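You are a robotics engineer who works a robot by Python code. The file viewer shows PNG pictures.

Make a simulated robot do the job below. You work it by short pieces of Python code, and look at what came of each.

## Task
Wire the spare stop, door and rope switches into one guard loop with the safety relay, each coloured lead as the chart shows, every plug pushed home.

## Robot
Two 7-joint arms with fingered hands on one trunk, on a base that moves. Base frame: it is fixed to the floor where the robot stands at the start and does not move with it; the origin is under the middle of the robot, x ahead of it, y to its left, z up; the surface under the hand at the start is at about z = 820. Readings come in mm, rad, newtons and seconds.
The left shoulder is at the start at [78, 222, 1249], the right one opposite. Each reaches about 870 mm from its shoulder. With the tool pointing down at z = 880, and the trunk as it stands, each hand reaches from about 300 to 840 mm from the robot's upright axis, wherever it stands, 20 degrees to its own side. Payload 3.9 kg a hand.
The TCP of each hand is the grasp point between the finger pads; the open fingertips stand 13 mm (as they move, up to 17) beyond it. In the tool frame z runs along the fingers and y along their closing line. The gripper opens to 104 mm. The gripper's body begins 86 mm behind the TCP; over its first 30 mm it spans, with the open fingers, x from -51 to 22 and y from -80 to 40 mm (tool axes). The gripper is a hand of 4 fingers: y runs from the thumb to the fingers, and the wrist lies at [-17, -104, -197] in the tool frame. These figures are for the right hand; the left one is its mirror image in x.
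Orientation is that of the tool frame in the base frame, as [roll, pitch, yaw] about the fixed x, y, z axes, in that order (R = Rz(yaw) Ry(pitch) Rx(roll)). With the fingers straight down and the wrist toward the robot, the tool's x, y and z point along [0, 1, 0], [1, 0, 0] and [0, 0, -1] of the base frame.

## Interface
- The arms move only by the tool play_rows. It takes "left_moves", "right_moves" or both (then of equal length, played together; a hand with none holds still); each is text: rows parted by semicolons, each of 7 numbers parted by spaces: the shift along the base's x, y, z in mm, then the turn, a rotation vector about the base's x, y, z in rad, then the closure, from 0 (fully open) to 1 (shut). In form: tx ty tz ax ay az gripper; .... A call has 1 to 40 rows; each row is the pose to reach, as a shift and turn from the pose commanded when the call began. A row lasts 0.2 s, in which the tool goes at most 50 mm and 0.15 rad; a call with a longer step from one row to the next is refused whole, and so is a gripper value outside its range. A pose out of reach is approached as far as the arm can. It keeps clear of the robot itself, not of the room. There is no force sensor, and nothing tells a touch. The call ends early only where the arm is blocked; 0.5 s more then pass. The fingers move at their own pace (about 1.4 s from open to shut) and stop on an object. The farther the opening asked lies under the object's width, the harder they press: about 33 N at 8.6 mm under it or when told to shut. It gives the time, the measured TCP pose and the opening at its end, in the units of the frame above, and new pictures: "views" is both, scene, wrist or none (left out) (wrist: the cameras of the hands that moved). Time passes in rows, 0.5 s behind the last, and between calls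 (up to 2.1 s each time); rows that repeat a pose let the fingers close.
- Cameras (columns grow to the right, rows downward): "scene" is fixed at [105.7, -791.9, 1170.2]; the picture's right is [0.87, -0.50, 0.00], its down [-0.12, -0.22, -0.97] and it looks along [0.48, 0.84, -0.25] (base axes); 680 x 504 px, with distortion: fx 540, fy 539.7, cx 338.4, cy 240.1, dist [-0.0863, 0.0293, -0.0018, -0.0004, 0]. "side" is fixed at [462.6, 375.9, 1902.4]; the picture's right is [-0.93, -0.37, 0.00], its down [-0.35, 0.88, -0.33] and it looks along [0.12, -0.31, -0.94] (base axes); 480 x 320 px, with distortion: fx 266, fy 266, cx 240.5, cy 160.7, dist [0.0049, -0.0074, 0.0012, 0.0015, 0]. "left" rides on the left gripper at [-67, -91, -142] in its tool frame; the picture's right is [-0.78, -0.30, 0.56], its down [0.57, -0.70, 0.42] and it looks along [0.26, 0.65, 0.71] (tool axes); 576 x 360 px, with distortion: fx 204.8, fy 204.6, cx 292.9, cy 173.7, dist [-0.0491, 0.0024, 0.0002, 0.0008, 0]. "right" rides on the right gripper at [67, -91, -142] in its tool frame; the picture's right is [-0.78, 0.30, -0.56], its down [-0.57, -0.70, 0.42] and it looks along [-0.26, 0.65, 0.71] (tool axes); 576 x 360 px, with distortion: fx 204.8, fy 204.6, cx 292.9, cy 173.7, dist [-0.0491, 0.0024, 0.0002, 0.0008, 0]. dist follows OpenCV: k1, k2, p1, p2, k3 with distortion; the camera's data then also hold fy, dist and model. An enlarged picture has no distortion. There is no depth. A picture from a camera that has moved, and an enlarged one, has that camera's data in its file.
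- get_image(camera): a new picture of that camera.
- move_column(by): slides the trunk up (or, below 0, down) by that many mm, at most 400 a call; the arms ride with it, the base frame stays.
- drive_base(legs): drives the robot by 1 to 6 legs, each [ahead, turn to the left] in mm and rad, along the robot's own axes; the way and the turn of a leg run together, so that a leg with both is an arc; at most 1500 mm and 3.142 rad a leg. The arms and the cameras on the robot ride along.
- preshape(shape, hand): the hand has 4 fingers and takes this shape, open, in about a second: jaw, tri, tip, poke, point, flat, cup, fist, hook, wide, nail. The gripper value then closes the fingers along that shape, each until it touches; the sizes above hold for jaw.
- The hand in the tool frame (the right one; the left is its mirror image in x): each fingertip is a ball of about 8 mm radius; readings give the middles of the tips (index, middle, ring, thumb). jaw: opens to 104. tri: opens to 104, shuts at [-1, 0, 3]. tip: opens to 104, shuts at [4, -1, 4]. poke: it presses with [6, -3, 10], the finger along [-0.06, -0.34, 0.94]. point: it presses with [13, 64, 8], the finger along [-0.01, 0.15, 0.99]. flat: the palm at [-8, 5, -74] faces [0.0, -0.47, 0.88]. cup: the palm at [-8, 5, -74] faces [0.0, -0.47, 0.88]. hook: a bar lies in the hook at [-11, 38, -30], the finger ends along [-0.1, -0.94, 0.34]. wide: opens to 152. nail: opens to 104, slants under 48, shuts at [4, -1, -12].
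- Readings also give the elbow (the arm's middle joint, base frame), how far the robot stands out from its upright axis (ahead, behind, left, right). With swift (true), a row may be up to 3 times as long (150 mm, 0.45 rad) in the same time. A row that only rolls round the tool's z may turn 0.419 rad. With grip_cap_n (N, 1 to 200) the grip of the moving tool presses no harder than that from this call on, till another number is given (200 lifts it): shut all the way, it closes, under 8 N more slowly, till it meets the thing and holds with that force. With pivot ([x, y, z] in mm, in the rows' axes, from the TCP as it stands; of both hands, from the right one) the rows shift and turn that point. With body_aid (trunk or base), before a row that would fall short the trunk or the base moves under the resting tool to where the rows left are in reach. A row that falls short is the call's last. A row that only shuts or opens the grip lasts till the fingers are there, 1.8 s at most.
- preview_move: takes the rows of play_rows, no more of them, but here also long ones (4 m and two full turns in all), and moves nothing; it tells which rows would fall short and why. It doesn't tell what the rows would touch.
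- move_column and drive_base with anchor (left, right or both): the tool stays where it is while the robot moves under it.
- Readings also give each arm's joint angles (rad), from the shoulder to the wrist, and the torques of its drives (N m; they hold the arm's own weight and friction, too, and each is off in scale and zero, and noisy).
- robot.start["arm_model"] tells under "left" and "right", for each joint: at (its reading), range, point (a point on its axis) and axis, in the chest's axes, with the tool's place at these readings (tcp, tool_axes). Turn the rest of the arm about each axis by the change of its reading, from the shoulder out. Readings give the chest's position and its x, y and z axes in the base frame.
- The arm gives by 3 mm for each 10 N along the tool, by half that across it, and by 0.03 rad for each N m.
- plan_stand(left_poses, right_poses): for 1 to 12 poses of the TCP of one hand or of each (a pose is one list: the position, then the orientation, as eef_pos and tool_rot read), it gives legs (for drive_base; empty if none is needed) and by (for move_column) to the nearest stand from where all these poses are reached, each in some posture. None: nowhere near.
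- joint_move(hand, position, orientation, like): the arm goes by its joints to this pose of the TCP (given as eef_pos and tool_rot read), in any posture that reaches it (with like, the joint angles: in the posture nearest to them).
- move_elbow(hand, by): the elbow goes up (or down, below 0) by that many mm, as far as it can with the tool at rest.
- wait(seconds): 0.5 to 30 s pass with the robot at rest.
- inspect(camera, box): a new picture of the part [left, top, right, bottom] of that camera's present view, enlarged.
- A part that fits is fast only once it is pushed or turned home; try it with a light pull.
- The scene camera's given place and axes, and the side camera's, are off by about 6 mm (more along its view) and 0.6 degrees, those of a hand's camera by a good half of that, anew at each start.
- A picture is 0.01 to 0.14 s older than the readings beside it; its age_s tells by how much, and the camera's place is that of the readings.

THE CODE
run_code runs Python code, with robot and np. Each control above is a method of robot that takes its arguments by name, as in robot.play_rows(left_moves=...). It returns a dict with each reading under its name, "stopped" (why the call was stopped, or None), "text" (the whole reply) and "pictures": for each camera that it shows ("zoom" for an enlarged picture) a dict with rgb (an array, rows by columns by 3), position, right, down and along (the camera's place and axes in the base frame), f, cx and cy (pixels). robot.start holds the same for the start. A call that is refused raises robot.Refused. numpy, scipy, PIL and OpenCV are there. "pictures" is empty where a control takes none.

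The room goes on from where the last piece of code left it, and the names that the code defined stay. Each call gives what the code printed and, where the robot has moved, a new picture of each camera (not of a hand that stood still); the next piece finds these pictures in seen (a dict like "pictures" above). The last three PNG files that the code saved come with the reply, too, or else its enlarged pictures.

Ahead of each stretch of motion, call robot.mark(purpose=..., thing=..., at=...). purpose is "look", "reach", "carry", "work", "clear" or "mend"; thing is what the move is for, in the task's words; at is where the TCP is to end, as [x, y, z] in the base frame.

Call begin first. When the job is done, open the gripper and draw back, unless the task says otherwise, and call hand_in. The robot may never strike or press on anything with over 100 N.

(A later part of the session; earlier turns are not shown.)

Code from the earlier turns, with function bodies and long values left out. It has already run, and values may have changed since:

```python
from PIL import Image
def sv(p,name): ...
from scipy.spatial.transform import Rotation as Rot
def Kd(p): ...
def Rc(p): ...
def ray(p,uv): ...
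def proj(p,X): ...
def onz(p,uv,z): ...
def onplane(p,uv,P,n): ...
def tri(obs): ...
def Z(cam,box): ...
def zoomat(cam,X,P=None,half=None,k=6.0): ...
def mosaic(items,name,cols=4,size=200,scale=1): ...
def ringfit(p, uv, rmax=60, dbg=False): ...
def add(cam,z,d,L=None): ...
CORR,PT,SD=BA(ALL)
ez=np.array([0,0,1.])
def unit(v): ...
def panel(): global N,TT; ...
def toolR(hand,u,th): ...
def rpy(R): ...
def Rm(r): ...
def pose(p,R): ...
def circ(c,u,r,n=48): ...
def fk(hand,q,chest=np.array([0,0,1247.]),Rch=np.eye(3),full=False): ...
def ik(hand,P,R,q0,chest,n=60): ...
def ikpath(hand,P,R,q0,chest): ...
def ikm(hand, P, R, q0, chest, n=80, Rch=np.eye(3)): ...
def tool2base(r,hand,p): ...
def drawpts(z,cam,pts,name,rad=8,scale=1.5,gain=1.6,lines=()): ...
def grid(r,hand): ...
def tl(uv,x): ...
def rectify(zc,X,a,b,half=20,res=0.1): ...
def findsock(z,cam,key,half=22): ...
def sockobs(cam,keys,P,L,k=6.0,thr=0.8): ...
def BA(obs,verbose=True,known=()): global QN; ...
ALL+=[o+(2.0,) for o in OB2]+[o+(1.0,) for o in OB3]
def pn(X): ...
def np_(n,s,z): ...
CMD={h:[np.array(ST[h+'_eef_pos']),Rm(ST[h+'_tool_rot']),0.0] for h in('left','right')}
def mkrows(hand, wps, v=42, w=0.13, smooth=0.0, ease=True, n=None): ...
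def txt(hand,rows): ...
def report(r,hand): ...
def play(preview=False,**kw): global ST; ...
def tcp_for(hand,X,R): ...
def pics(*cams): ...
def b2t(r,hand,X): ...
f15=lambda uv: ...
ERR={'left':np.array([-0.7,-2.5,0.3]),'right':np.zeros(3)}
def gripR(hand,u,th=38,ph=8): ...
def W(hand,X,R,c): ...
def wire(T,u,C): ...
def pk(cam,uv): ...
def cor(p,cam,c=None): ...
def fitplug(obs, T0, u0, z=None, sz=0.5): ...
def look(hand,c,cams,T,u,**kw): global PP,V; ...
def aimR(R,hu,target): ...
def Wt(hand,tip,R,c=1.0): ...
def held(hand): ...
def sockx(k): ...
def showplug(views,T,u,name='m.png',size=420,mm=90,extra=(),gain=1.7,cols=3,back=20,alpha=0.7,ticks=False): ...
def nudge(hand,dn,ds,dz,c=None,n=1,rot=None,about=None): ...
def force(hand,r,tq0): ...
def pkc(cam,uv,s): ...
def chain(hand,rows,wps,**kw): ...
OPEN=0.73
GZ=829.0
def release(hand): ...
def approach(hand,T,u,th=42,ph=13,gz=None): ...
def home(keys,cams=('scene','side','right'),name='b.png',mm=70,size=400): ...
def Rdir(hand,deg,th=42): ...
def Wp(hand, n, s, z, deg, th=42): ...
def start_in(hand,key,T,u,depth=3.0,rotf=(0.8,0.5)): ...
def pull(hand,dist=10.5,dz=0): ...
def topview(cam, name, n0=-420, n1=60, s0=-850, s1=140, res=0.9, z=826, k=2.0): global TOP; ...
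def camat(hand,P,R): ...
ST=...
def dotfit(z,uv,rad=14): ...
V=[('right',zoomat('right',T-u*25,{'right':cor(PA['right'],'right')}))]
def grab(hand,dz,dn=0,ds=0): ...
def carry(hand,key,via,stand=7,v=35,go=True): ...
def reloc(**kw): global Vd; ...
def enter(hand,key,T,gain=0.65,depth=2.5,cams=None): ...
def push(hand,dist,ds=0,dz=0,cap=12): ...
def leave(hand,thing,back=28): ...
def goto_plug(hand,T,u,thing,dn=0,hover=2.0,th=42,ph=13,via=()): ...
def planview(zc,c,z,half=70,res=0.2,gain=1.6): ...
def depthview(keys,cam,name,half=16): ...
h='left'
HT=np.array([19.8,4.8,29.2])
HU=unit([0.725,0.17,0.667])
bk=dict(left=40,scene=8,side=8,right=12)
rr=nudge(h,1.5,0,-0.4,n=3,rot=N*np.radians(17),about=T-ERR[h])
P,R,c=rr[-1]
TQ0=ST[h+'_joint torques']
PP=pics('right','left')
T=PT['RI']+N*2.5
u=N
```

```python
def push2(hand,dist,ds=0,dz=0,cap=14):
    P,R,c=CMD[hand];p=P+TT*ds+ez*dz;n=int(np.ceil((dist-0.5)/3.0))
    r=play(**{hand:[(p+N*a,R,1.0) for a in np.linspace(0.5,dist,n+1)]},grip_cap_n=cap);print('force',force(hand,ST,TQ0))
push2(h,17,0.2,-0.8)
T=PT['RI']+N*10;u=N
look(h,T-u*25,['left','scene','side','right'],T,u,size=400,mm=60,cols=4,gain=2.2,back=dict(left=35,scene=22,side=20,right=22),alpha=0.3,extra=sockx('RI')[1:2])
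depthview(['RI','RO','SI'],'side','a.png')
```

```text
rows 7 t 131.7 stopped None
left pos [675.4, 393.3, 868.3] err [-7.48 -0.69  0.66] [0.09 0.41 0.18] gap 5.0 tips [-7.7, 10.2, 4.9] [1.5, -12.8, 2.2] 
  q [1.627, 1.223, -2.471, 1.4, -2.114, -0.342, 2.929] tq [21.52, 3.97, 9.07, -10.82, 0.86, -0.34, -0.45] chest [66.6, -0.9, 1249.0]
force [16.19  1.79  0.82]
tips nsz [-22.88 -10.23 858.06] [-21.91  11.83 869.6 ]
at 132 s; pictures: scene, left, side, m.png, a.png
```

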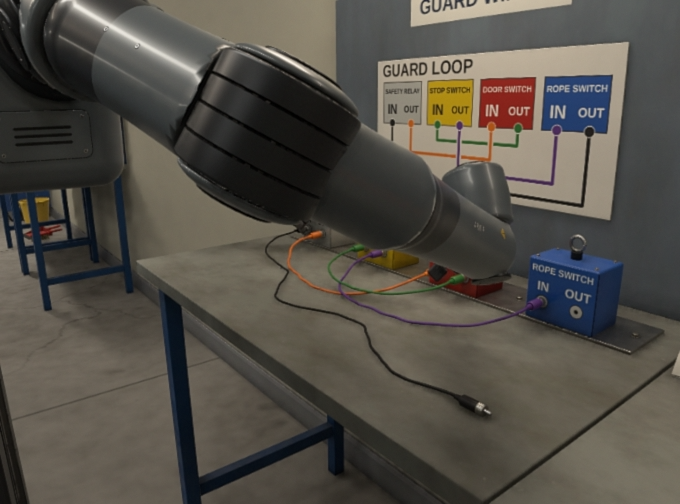

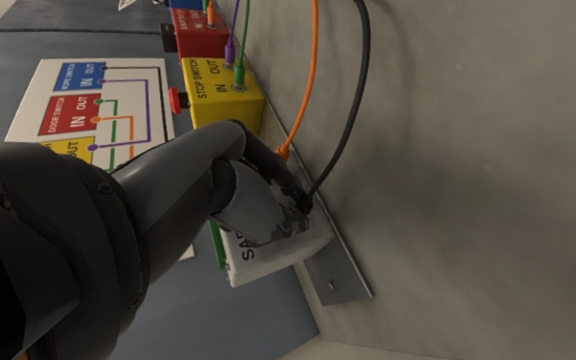

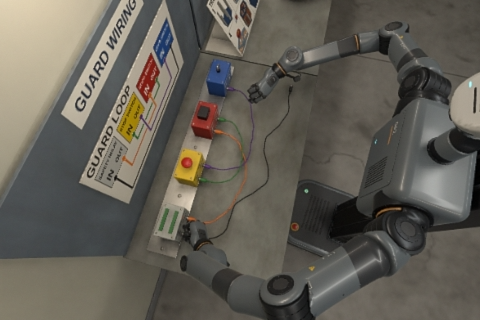

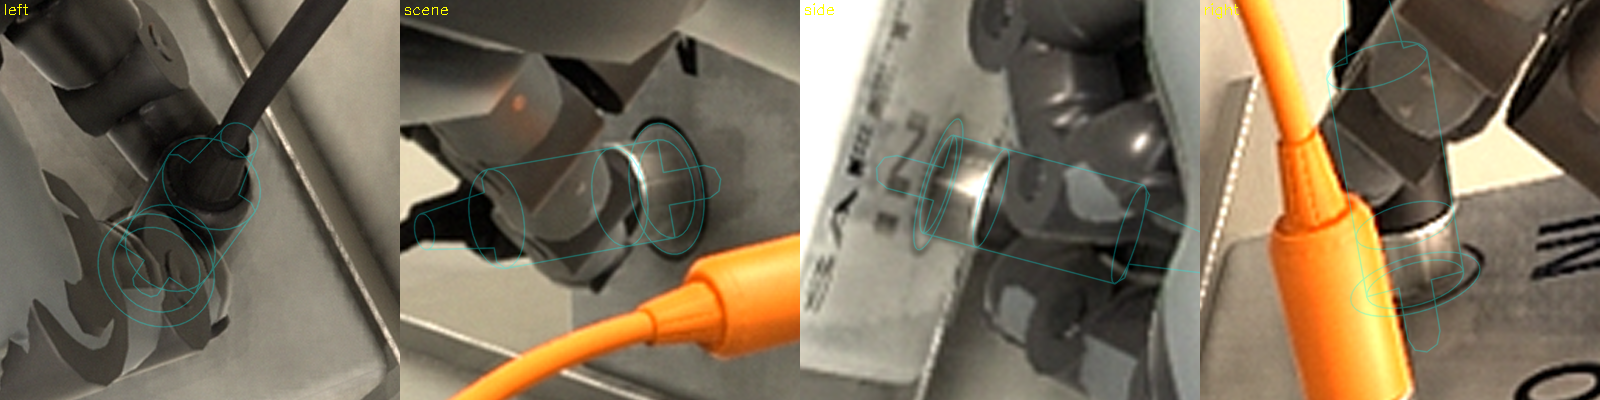

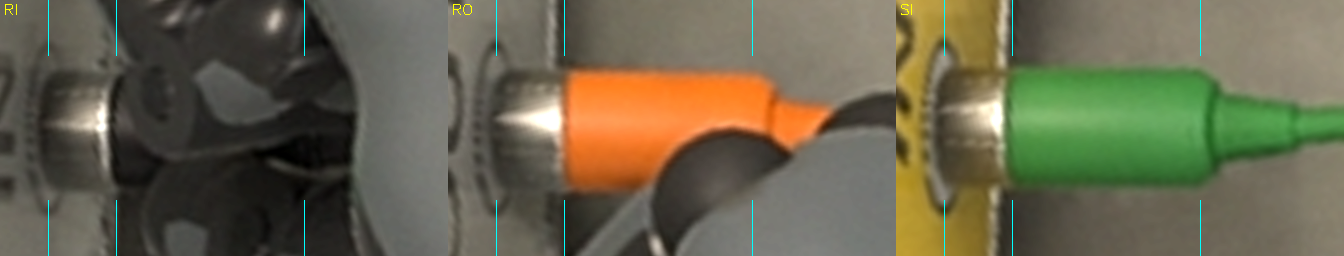

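```python
robot.mark(purpose='work',thing='black lead, left plug: light pull test',at=list(CMD[h][0]-N*12.5))
pull(h,12.5,dz=0.6)
depthview(['RI','RO','SI'],'side','a.png');depthview(['RI','RO','SI'],'scene','b.png')
T=PT['RO']+N*10;u=N
look(h,T-u*25,['scene','side','right'],T,u,size=520,mm=55,cols=3,gain=1.8,back=26,alpha=0.3,extra=sockx('RO')[1:2]);Vd=dict(V)
```

```text
rows 2 t 132.6 stopped None
left pos [673.6, 392.6, 869.1] err [3.11 0.31 0.86] [ 0.07 -0.    0.1 ] gap 4.0 tips [-7.7, 10.2, 4.9] [1.0, -12.0, 2.8] 
  q [1.623, 1.257, -2.456, 1.428, -2.1, -0.332, 2.882] tq [15.2, 3.77, 4.41, -3.42, 0.25, -0.66, 0.1] chest [71.1, 0.9, 1249.7]
force [-4.31  1.05  4.27]
tips nsz [-24.7  -10.69 858.86] [-23.6   10.72 869.51]
at 133 s; pictures: scene, side, a.png, b.png, m.png
```

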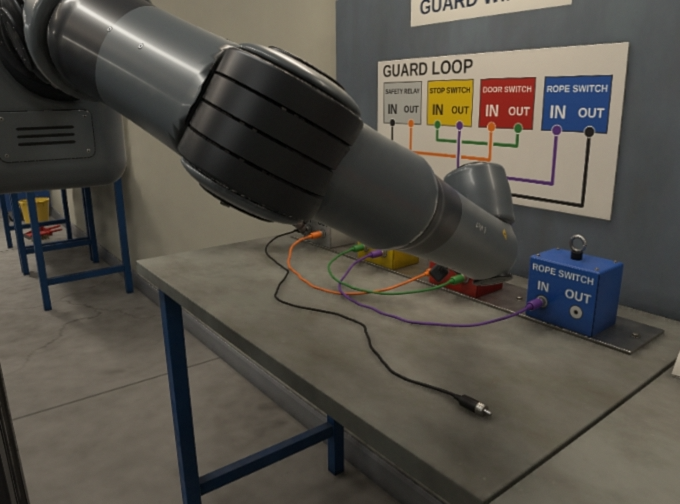

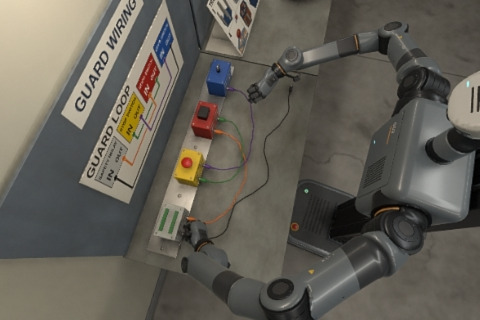

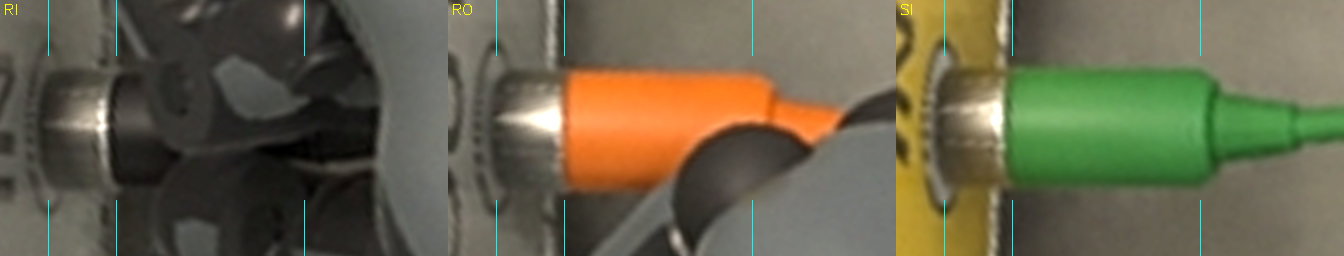

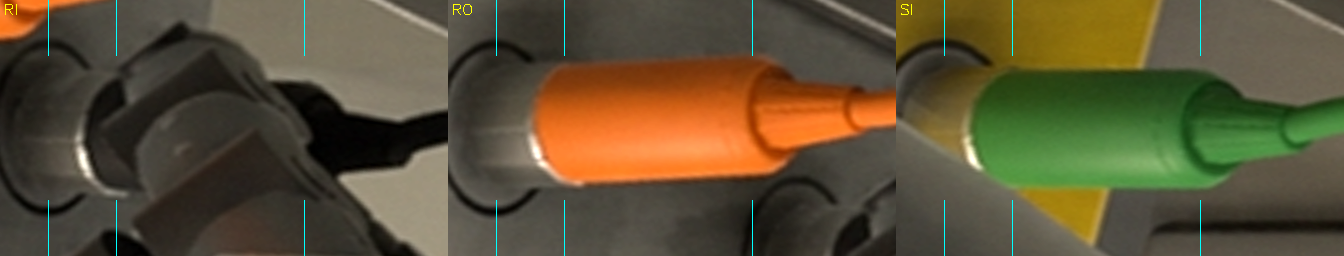

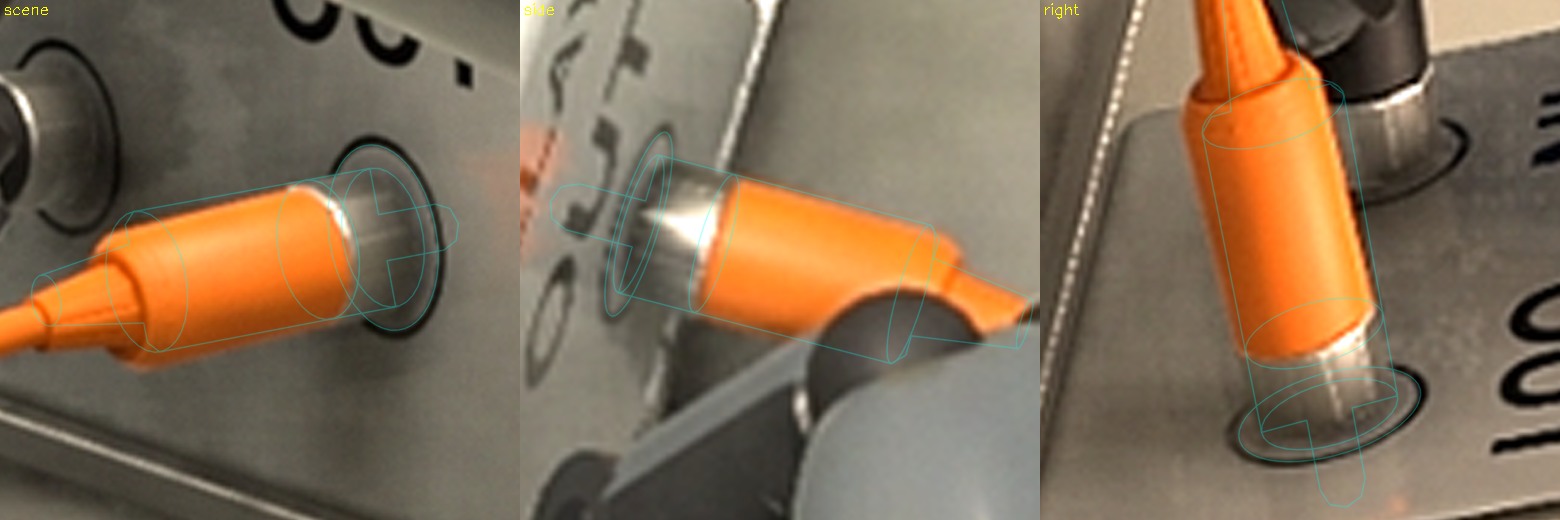

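```python
PP=pics('left');h='left';P,R,c=CMD[h]
def cand(dn,ds,dz,roll,yaw):
    R2=Rot.from_rotvec(ez*np.radians(yaw)).as_matrix()@Rot.from_rotvec(N*np.radians(roll)).as_matrix()@R;P2=P+N*dn+TT*ds+ez*dz
    p=camat('left',P2,R2);C=pn(p['position']);X=pn(PT['PO']-N*8);f=(pn(PT['PI'])[1]-X[1])/(C[1]-X[1]);at=X+(C-X)*f
    rows=chain(h,release(h)+[(P-N*10+ez*11-TT*3,R,OPEN),(P-N*30+ez*30-TT*8,R,OPEN)],[(P2,R2,OPEN)])
    t=robot.preview_move(left_moves=txt(h,rows))['text'].split('\n')[0]
    print((dn,ds,dz,roll,yaw),'cam',C.round(),'px',proj(p,PT['PO'])[0].round(),'at PI',at.round(),len(rows),t[:90]);return rows
for a in [(-110,-60,100,0,0),(-110,-100,100,0,-10),(-110,-130,100,0,0),(-130,-130,90,-8,-5),(-130,-160,90,-15,0)]: cand(*a)
T=PT['kRT'].copy();u=unit(T-PT['kRE'])
look('right',T-u*25,['scene','side'],T,u,size=480,mm=100,cols=3,gain=2.2,back=27,alpha=0.3) if False else None
PP=pics('scene','side');V=[(k,zoomat(k,T-u*25,{k:cor(PP[k],k)})) for k in('scene','side')];Vd=dict(V);showplug(V,T,u,size=480,mm=100,gain=2.2,back=27,alpha=0.3)
topview('side','b.png',k=3);
```

```text
(-110, -60, 100, 0, 0) cam [-297.   -7. 1036.] px [232.  41.] at PI [ -32. -660.  876.] 9 left hand would fall short: row 8, 9 (row 8: joint 3, 7 at its end (1 is at the shoulder);
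(-110, -100, 100, 0, -10) cam [-285.  -20. 1036.] px [237.  83.] at PI [ -32. -660.  876.] 9 left hand would fall short: row 8, 9 (row 8: joint 3, 7 at its end (1 is at the shoulder);
(-110, -130, 100, 0, 0) cam [-297.  -77. 1036.] px [238.  51.] at PI [ -35. -660.  877.] 10 every row is in reach
(-130, -130, 90, -8, -5) cam [-311.  -54. 1018.] px [260.  79.] at PI [ -35. -660.  875.] 10 every row is in reach
(-130, -160, 90, -15, 0) cam [-317.  -91. 1009.] px [285.  71.] at PI [ -37. -660.  875.] 11 every row is in reach
at 133 s; pictures: scene, side, m.png, b.png
```

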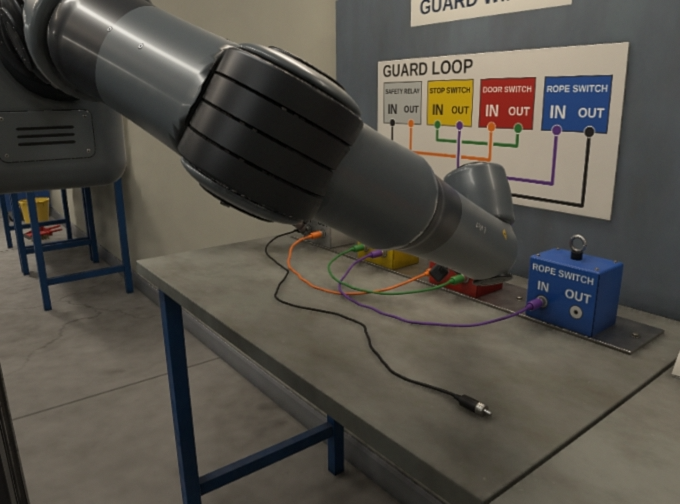

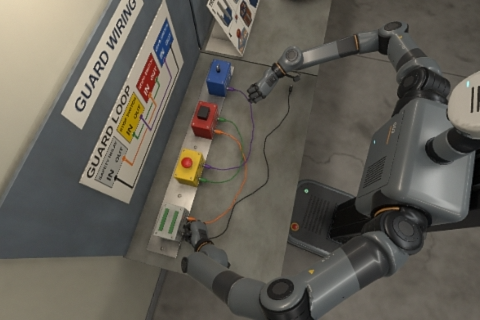

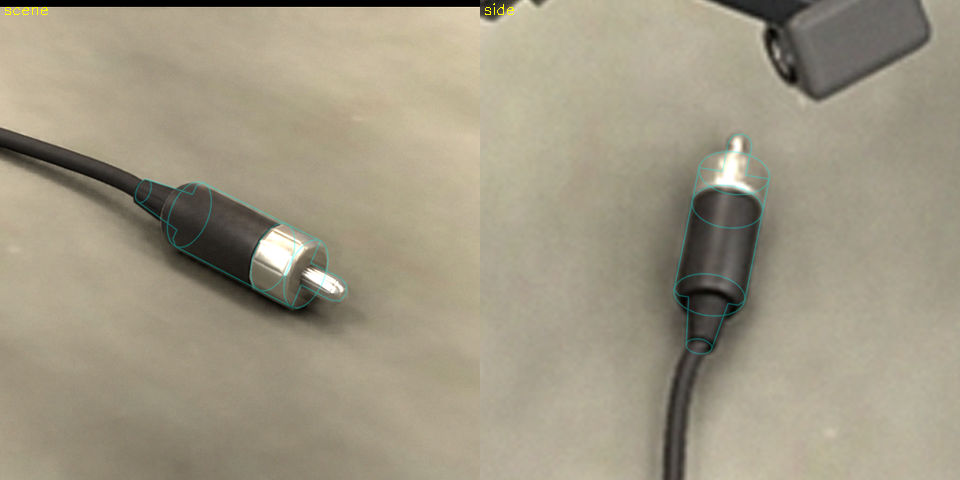

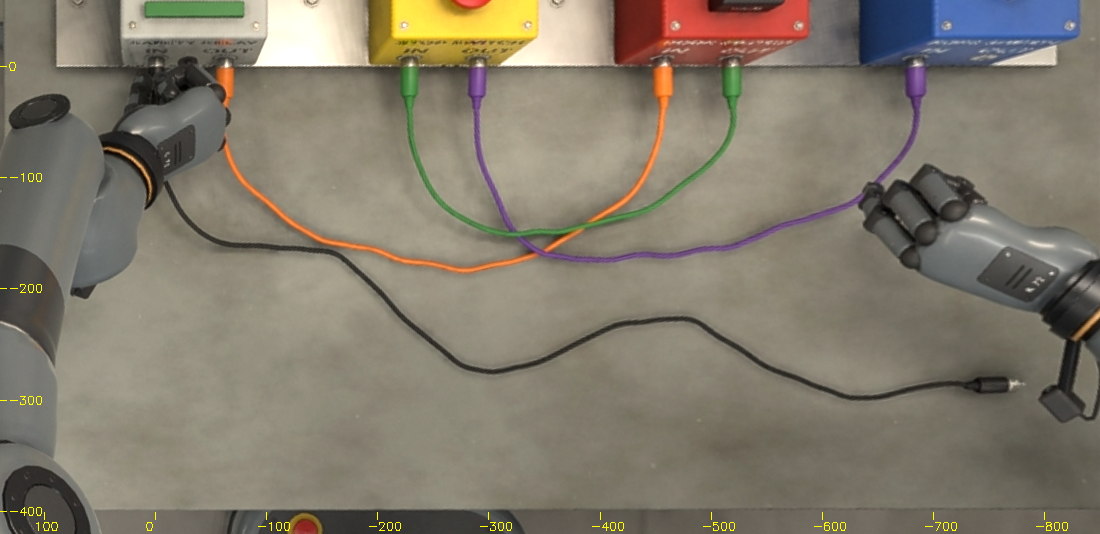

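```python
print({k:np.round(pn(v),1).tolist() for k,v in PT.items()})
print(N,TT,GZ)
```

```text
{'DI': [-0.0, -439.9, 861.0], 'DO': [-0.0, -499.8, 861.0], 'Dbl': [69.4, -419.1, 933.5], 'Dbr': [69.8, -519.3, 933.2], 'Dfl': [9.4, -419.6, 933.5], 'Dfr': [10.0, -519.4, 932.9], 'PI': [-0.0, -659.8, 861.0], 'PO': [-0.0, -719.6, 861.0], 'Pbl': [69.0, -639.8, 934.2], 'Pbr': [70.1, -739.0, 933.9], 'Pfl': [8.4, -639.9, 933.8], 'Pfr': [10.8, -738.7, 933.1], 'RI': [0.0, 0.0, 861.0], 'RO': [-0.0, -59.9, 861.0], 'Rbr': [69.2, -79.9, 933.4], 'Rfl': [9.5, 19.7, 933.0], 'Rfr': [9.9, -80.0, 933.2], 'SI': [0.0, -220.0, 861.0], 'SO': [-0.0, -279.9, 861.0], 'Sbl': [69.0, -200.4, 933.6], 'Sbr': [69.1, -300.5, 933.2], 'Sfl': [9.5, -200.2, 933.0], 'Sfr': [10.0, -299.7, 933.4], 'cDI': [183.3, -402.5, 1122.8], 'cDO': [184.1, -466.4, 1122.7], 'cPI': [184.5, -550.7, 1122.7], 'cPO': [184.6, -614.3, 1122.7], 'cRI': [184.5, -104.9, 1122.3], 'cRO': [184.4, -169.0, 1122.9], 'cSI': [184.6, -253.3, 1122.5], 'cSO': [183.7, -318.2, 1122.5], 'gLE': [-207.5, -272.0, 828.8], 'gLT': [-209.0, -218.1, 828.7], 'gRE': [-199.6, -666.9, 828.0], 'gRT': [-198.2, -720.6, 828.6], 'kLE': [-309.6, 48.4, 827.5], 'kRE': [-286.5, -725.6, 828.0], 'kRT': [-285.7, -780.0, 828.7], 'kb1': [185.8, -105.3, 988.5], 'kb2': [185.8, -615.0, 989.7], 'oLE': [-35.6, -185.9, 829.1], 'oLT': [-36.4, -132.2, 828.6], 'oRE': [-27.5, -710.5, 829.1], 'oRT': [-26.2, -764.2, 828.3], 'pLE': [-161.0, -1.4, 828.5], 'pLT': [-162.7, 52.7, 828.6], 'pRE': [-167.3, -527.0, 828.2], 'pRT': [-166.2, -580.2, 828.6], 'pb1': [184.3, -318.0, 1022.1], 'pb2': [184.9, -551.0, 1022.5], 'kLT': [-308.7, 98.8, 830.9]}
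[0.99 0.14 0.  ] [-0.14  0.99  0.  ] 829.0
at 133 s; pictures: none, as the robot has not moved
```

```python
PP=pics('left','scene','side')
h='left'; P,R,c=CMD['left']; rowsL=cand(-130,-130,90,-8,-5)
print(pn(rowsL[-1][0]))
_=topview('side','b.png',k=3)
Image.fromarray(np.asarray(PP['scene']['rgb']).astype(np.uint8)).save('a.png')
```

```text
(-130, -130, 90, -8, -5) cam [-311.  -54. 1018.] px [260.  79.] at PI [ -35. -660.  875.] 10 every row is in reach
[-157.25 -131.51  958.24]
at 133 s; pictures: scene, side, b.png, a.png
```

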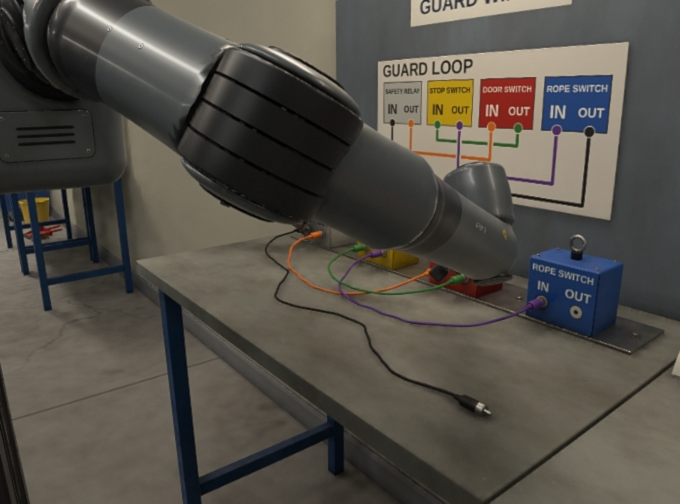

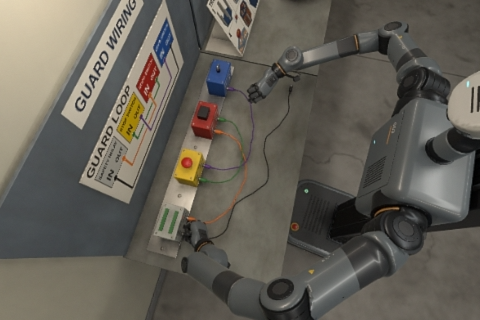

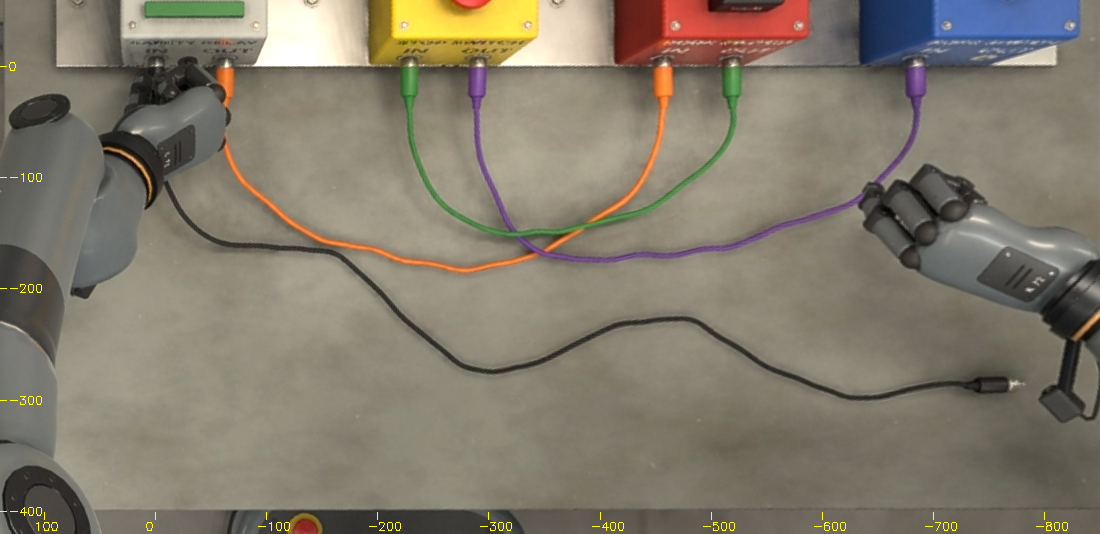

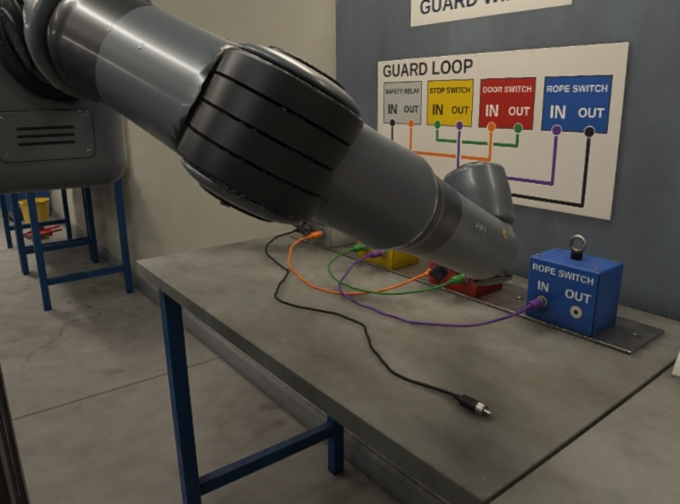

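```python
robot.mark(purpose='clear',thing='black lead, plug in relay IN',at=list(rowsL[-1][0]))
r=play(left=rowsL)
depthview(['RI','RO','SI'],'side','a.png')
```

```text
rows 10 t 135.9 stopped None
left pos [559.4, 245.8, 957.2] err [ 0.02 -0.02 -1.04] [0.25 0.02 0.05] gap 29.3 tips [-8.8, 20.9, 3.8] [0.3, -22.2, 2.7] 
  q [1.581, 1.747, -2.112, 2.135, -1.941, 0.0, 2.48] tq [10.27, 2.46, 7.08, -0.16, 0.73, -0.77, 0.02] chest [70.2, -0.6, 1244.1]
at 136 s; pictures: scene, left, side, a.png
```

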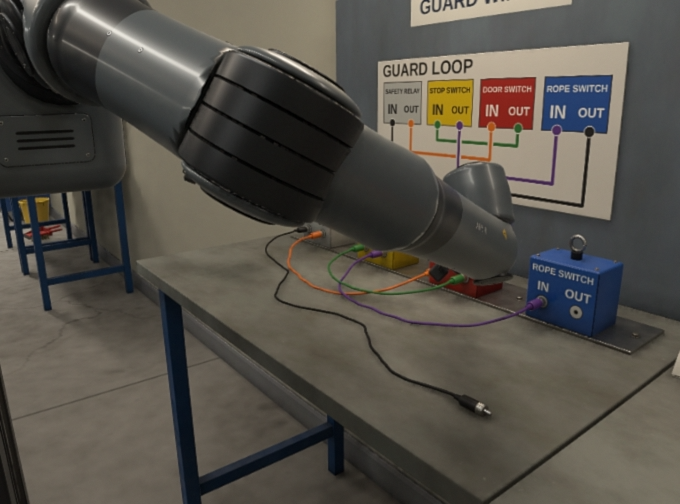

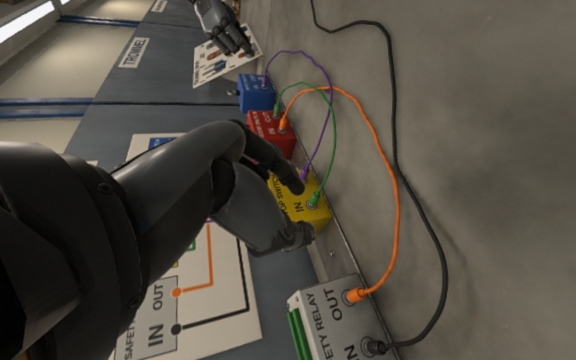

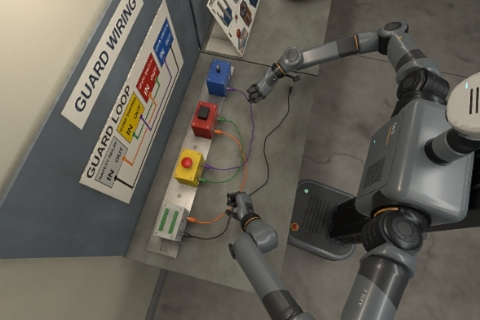

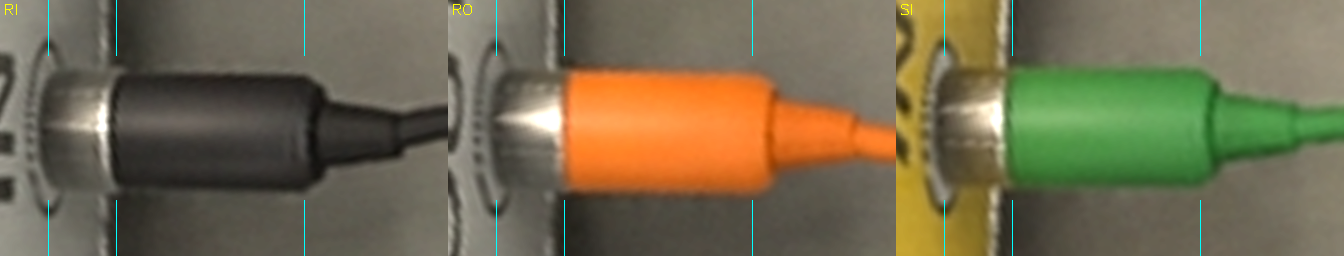

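```python
h='right';T=PT['kRT'].copy(); u=unit(T-PT['kRE']); ERR['right']=np.array([-0.2,0.8,0.6])
PP=pics('scene','side');V=[(k,zoomat(k,T-u*25,{k:cor(PP[k],k)})) for k in ('scene','side')]
showplug(V,T,u,name='a.png')
w=approach(h,T,u,42,13);p=w[0]+N*0.5
rows=chain(h,[],[(p+ez*45,w[1],OPEN)],ease=False,smooth=0.8)+[(p+ez*a,w[1],OPEN) for a in(22,8,2)]
play(preview=True,right=rows)
for r_ in rows: print(pn(r_[0]).round())
```

```text
16 rows every row is in reach
right fingertips at the last pose, as now bent (base frame): [[539.0, -380.0, 828.0], [506.0, -360.0, 875.0], [501.0, -369.0, 893.0], [494.0, -384.0, 829.0]]
[-135. -620.  923.]
[-148. -631.  919.]
[-160. -642.  915.]
[-173. -652.  912.]
[-185. -663.  908.]
[-198. -674.  904.]
[-210. -684.  900.]
[-223. -695.  896.]
[-235. -706.  893.]
[-248. -716.  889.]
[-260. -727.  885.]
[-273. -738.  881.]
[-285. -748.  877.]
[-285. -748.  854.]
[-285. -748.  840.]
[-285. -748.  834.]
at 136 s; pictures: scene, side, a.png
```

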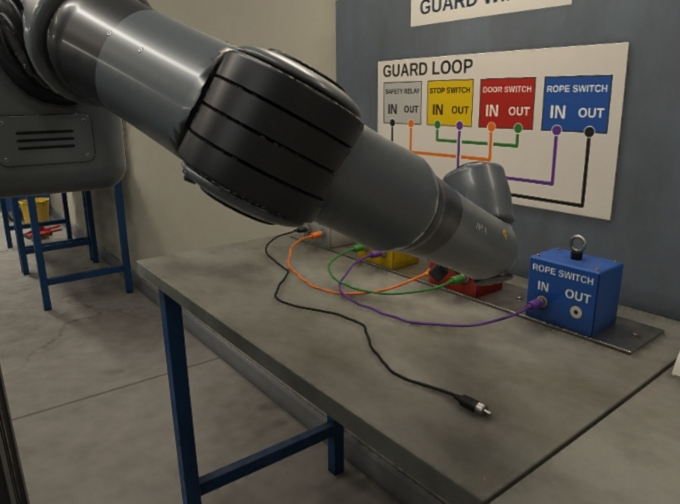

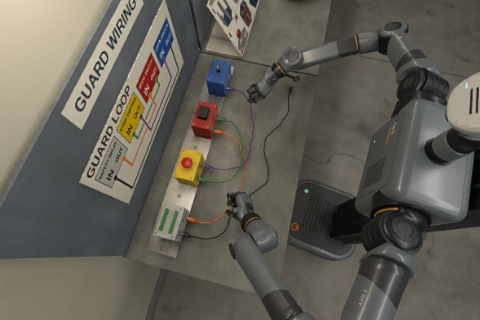

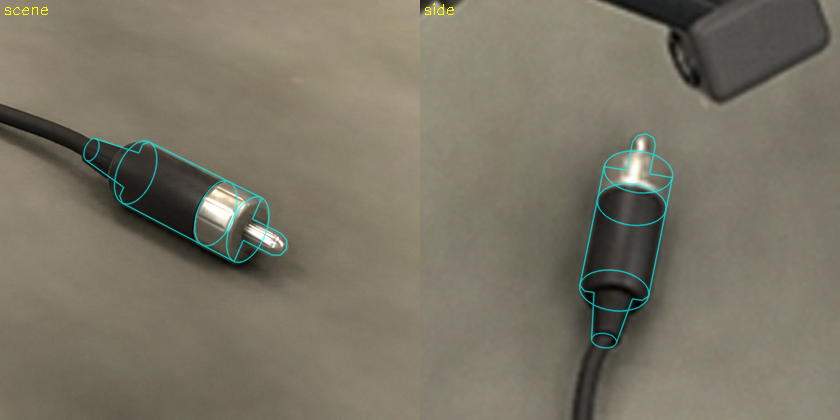

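```python
r=goto_plug(h,T,u,'black lead, right plug',dn=0.5)
look(h,T-u*25,['right','scene','side'],T,u,name='a.png')
print('plug grip pt',pn(T-u*33.5))
```

```text
16 every row is in reach
rows 16 t 139.5 stopped None
right pos [515.4, -381.6, 833.6] err [-0.91  1.08 -0.81] [-0.34 -0.02 -0.03] gap 27.8 tips [9.1, 20.6, 4.7] [-0.5, -22.4, 2.2] 
  q [0.147, 1.262, -1.096, 2.056, -0.346, -1.374, 1.269] tq [4.89, 9.4, 3.13, 5.86, -0.34, 0.15, 0.0] chest [68.8, 0.7, 1243.1]
tips nsz [-264.04 -746.84  827.26] [-308.12 -745.54  828.92]
plug grip pt [-286.24 -746.48  828.29]
at 139 s; pictures: scene, right, side, a.png
```

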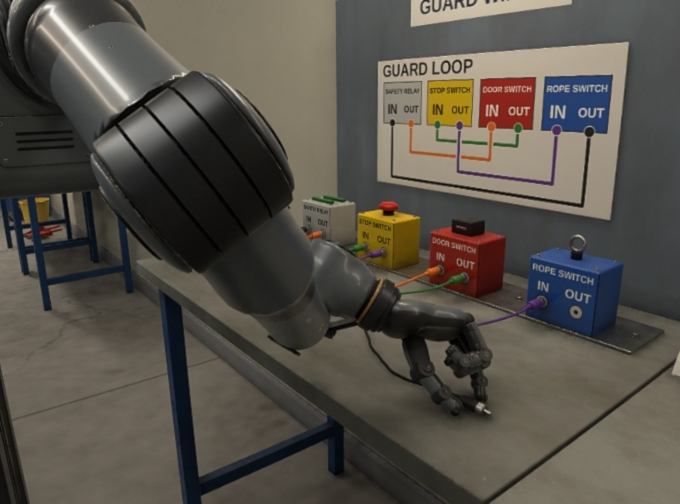

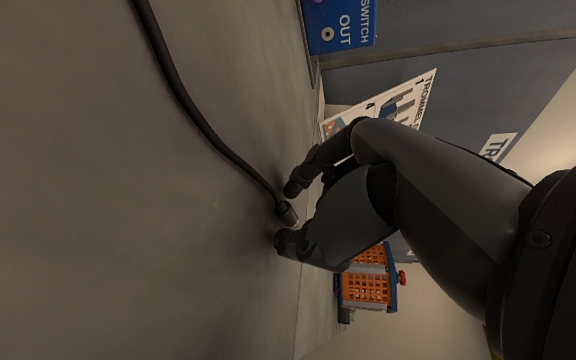

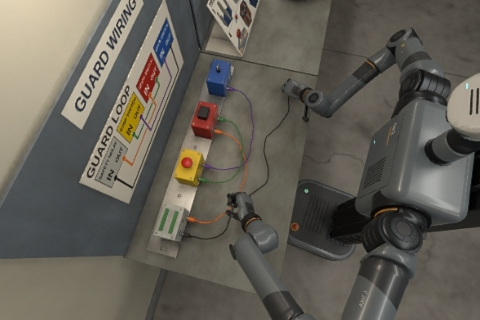

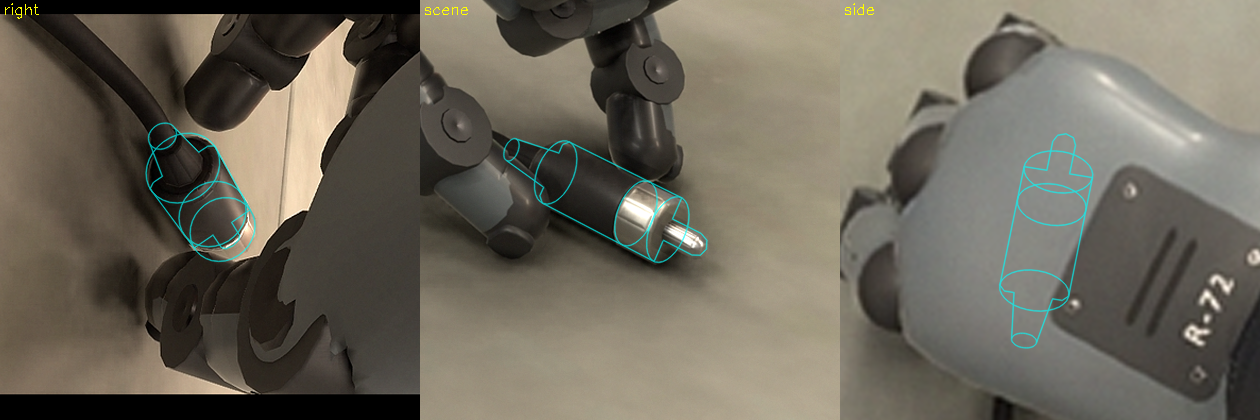

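```python
robot.mark(purpose='reach',thing='black lead, right plug',at=list(CMD[h][0]-ez*0.5))
grab(h,0.5)
look(h,T-u*25,['right','scene'],T,u,name='a.png')
print(ST['right_fingertips'])
```

```text
rows 2 t 140.6 stopped None
right pos [517.2, -380.7, 836.0] err [0.89 1.98 2.09] [-0.06 -0.46  0.25] gap 5.5 tips [8.5, 15.3, 6.0] [0.0, -12.7, 2.7] 
  q [0.147, 1.262, -1.094, 2.054, -0.353, -1.367, 1.274] tq [2.44, 9.37, 2.09, 4.51, 0.56, 0.04, -0.13] chest [69.1, 1.0, 1243.0]
force [-1.53 -1.85 -3.73]
tips nsz [-267.36 -746.58  828.44] [-296.59 -746.4   831.98]
[[8.5, 15.3, 6.0], [-10.2, -4.5, -46.2], [-30.0, -7.2, -54.0], [0.0, -12.7, 2.7]]
at 141 s; pictures: scene, right, side, a.png
```

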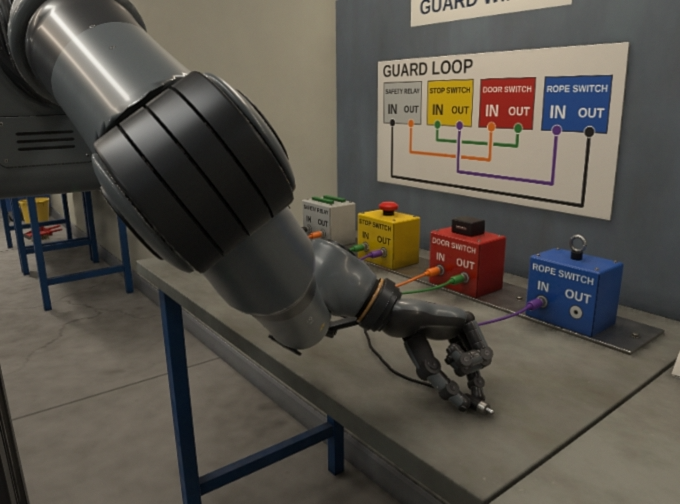

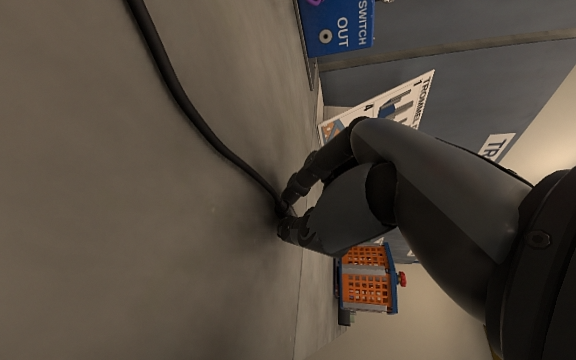

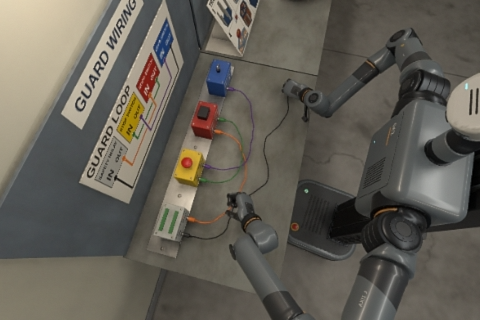

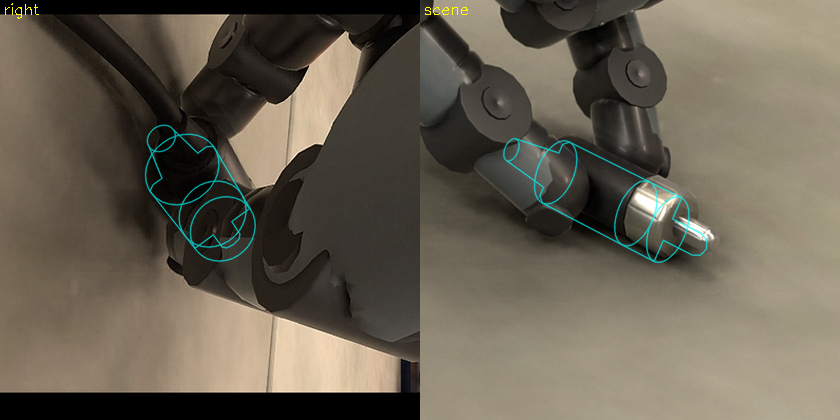

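```python
print(HT,HU)
HT=np.array([-18.4,6.3,28.4]); HU=unit(np.array([-0.715,0.18,0.675]))
Rt=Rm(ST['right_tool_rot']);Pt=np.array(ST['right_eef_pos'])
Tn=Pt+Rt@HT;un=Rt@HU;print(pn(Tn),un@N,un@TT,un[2])
PP=pics('right','scene','left');V=[(k,zoomat(k,Tn-un*25,{k:cor(PP[k],k)},k=4 if k=='right' else 6)) for k in ('right','scene')]
showplug(V,Tn,un,name='a.png',size=640,mm=80,alpha=0.4,gain=2.2)
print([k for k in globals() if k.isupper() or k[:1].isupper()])
```

```text
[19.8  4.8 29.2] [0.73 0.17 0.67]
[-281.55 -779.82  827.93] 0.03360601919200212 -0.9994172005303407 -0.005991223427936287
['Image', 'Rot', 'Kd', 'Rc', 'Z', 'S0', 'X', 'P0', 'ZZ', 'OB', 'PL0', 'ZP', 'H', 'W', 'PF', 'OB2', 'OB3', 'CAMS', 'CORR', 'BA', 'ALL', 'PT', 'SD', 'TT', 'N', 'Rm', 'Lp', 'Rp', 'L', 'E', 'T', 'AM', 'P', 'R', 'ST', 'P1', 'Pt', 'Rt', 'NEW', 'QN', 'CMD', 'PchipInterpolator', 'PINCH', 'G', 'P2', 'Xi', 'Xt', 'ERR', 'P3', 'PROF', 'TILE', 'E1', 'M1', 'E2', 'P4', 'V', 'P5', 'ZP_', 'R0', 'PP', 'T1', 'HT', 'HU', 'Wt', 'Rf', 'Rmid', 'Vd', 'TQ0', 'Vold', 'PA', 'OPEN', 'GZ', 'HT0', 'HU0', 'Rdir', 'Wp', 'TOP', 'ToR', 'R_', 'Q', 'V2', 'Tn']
at 141 s; pictures: a.png
```

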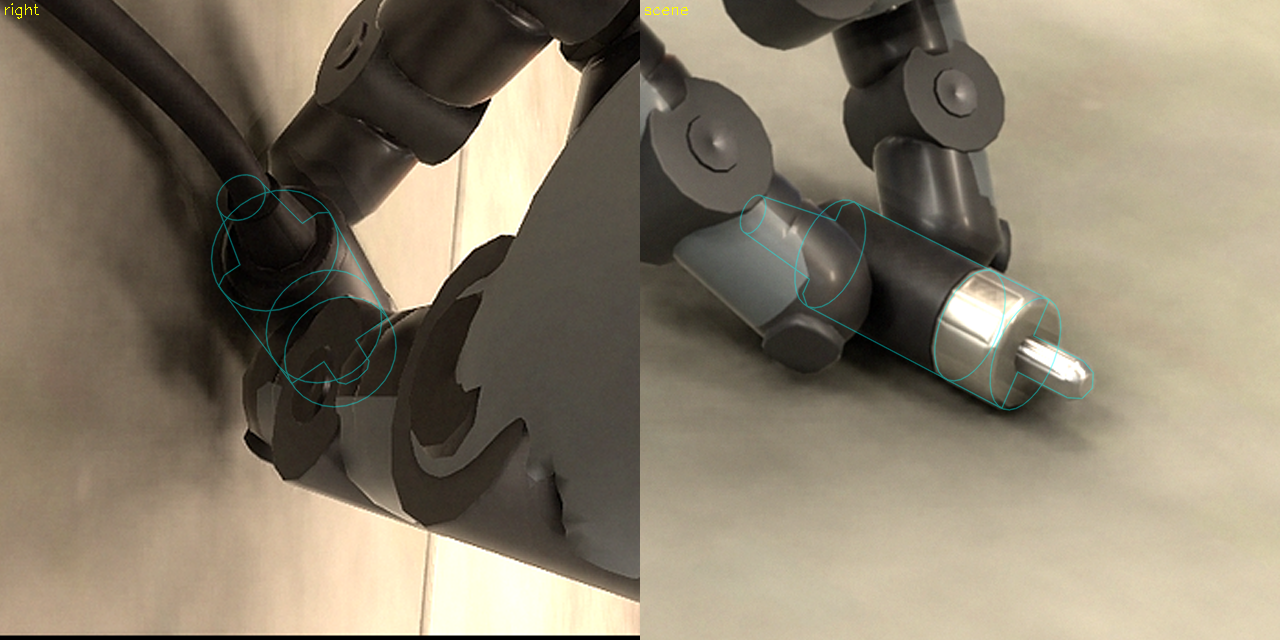

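```python
ERR['right']=np.array([0,-0.4,0.])
rows=carry(h,'PO',[(-200,-740,885,-55),(-100,-720,872,-5)],stand=8)
for r_ in rows: print(pn(r_[0]+r_[1]@HT).round(), pn(r_[0]).round())
Pe,Re,_=rows[-1]
print(robot.preview_move(right_moves=txt(h,rows+[(Pe+N*a,Re,1.0) for a in (10,20,30)]))['text'])
```

```text
18 rows every row is in reach
right fingertips at the last pose, as now bent (base frame): [[753.0, -307.0, 861.0], [731.0, -331.0, 909.0], [740.0, -338.0, 927.0], [756.0, -335.0, 864.0]]
[-283. -782.  834.] [-285. -748.  842.]
[-283. -782.  847.] [-285. -748.  855.]
[-261. -779.  855.] [-268. -747.  863.]
[-239. -777.  863.] [-250. -745.  871.]
[-217. -774.  871.] [-232. -743.  879.]
[-196. -770.  878.] [-214. -742.  886.]
[-177. -765.  882.] [-198. -739.  890.]
[-159. -760.  882.] [-183. -737.  890.]
[-142. -754.  881.] [-169. -734.  889.]
[-125. -748.  879.] [-154. -731.  887.]
[-109. -741.  877.] [-140. -729.  885.]
[ -93. -735.  875.] [-125. -726.  883.]
[ -76. -728.  873.] [-109. -724.  881.]
[ -55. -723.  868.] [ -88. -722.  876.]
[ -28. -719.  861.] [ -61. -721.  869.]
[ -17. -719.  861.] [ -50. -721.  869.]
[ -10. -719.  861.] [ -44. -721.  869.]
[  -8. -719.  861.] [ -41. -721.  869.]
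every row is in reach
right fingertips at the last pose, as now bent (base frame): [[783.0, -303.0, 861.0], [761.0, -327.0, 909.0], [770.0, -334.0, 927.0], [786.0, -331.0, 864.0]]
at 141 s; pictures: scene, side
```

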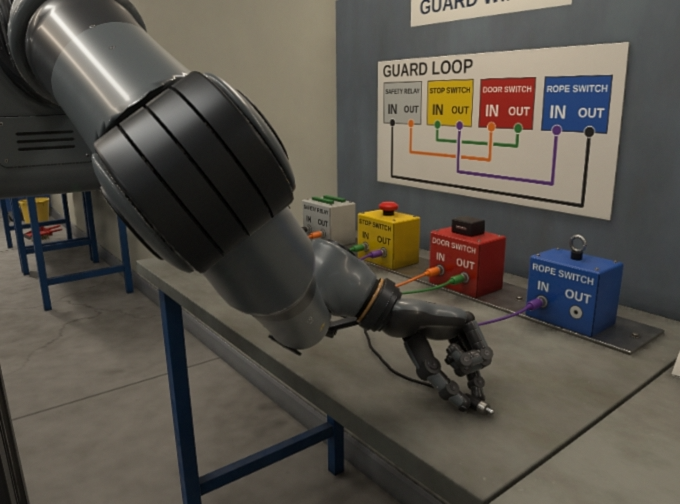

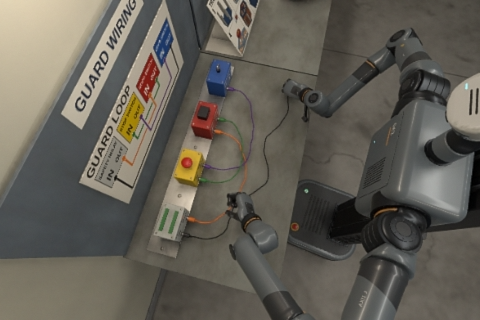

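```python
robot.mark(purpose='carry',thing='black lead, plug to rope switch OUT',at=list(rows[-1][0]))
r=play(right=rows);TQ0=ST[h+'_joint torques']
Rt=Rm(ST['right_tool_rot']);Pt=np.array(ST['right_eef_pos']);T=Pt+Rt@HT;u=Rt@HU;print(pn(T))
bk=dict(right=30,scene=8,side=8,left=12)
look(h,T-u*12,['right','side','left','scene'],T,u,name='a.png',size=560,mm=70,cols=2,back=bk,extra=sockx('PO'),alpha=0.5);Vd=dict(V)
```

```text
rows 18 t 144.6 stopped None
right pos [754.9, -320.4, 869.4] err [0.62 1.8  0.48] [-0.11  0.03  0.01] gap 6.9 tips [7.7, 13.2, 4.4] [0.0, -12.7, 2.7] 
  q [0.503, 0.843, -0.571, 0.885, -0.887, 0.86, 0.675] tq [15.3, 12.78, 4.53, 6.04, 1.19, 0.0, -0.07] chest [71.7, -0.7, 1246.3]
[  -7.09 -717.55  861.49]
tips nsz [ -40.72 -704.47  863.07] [ -41.02 -731.43  865.5 ]
at 145 s; pictures: scene, right, side, a.png
```

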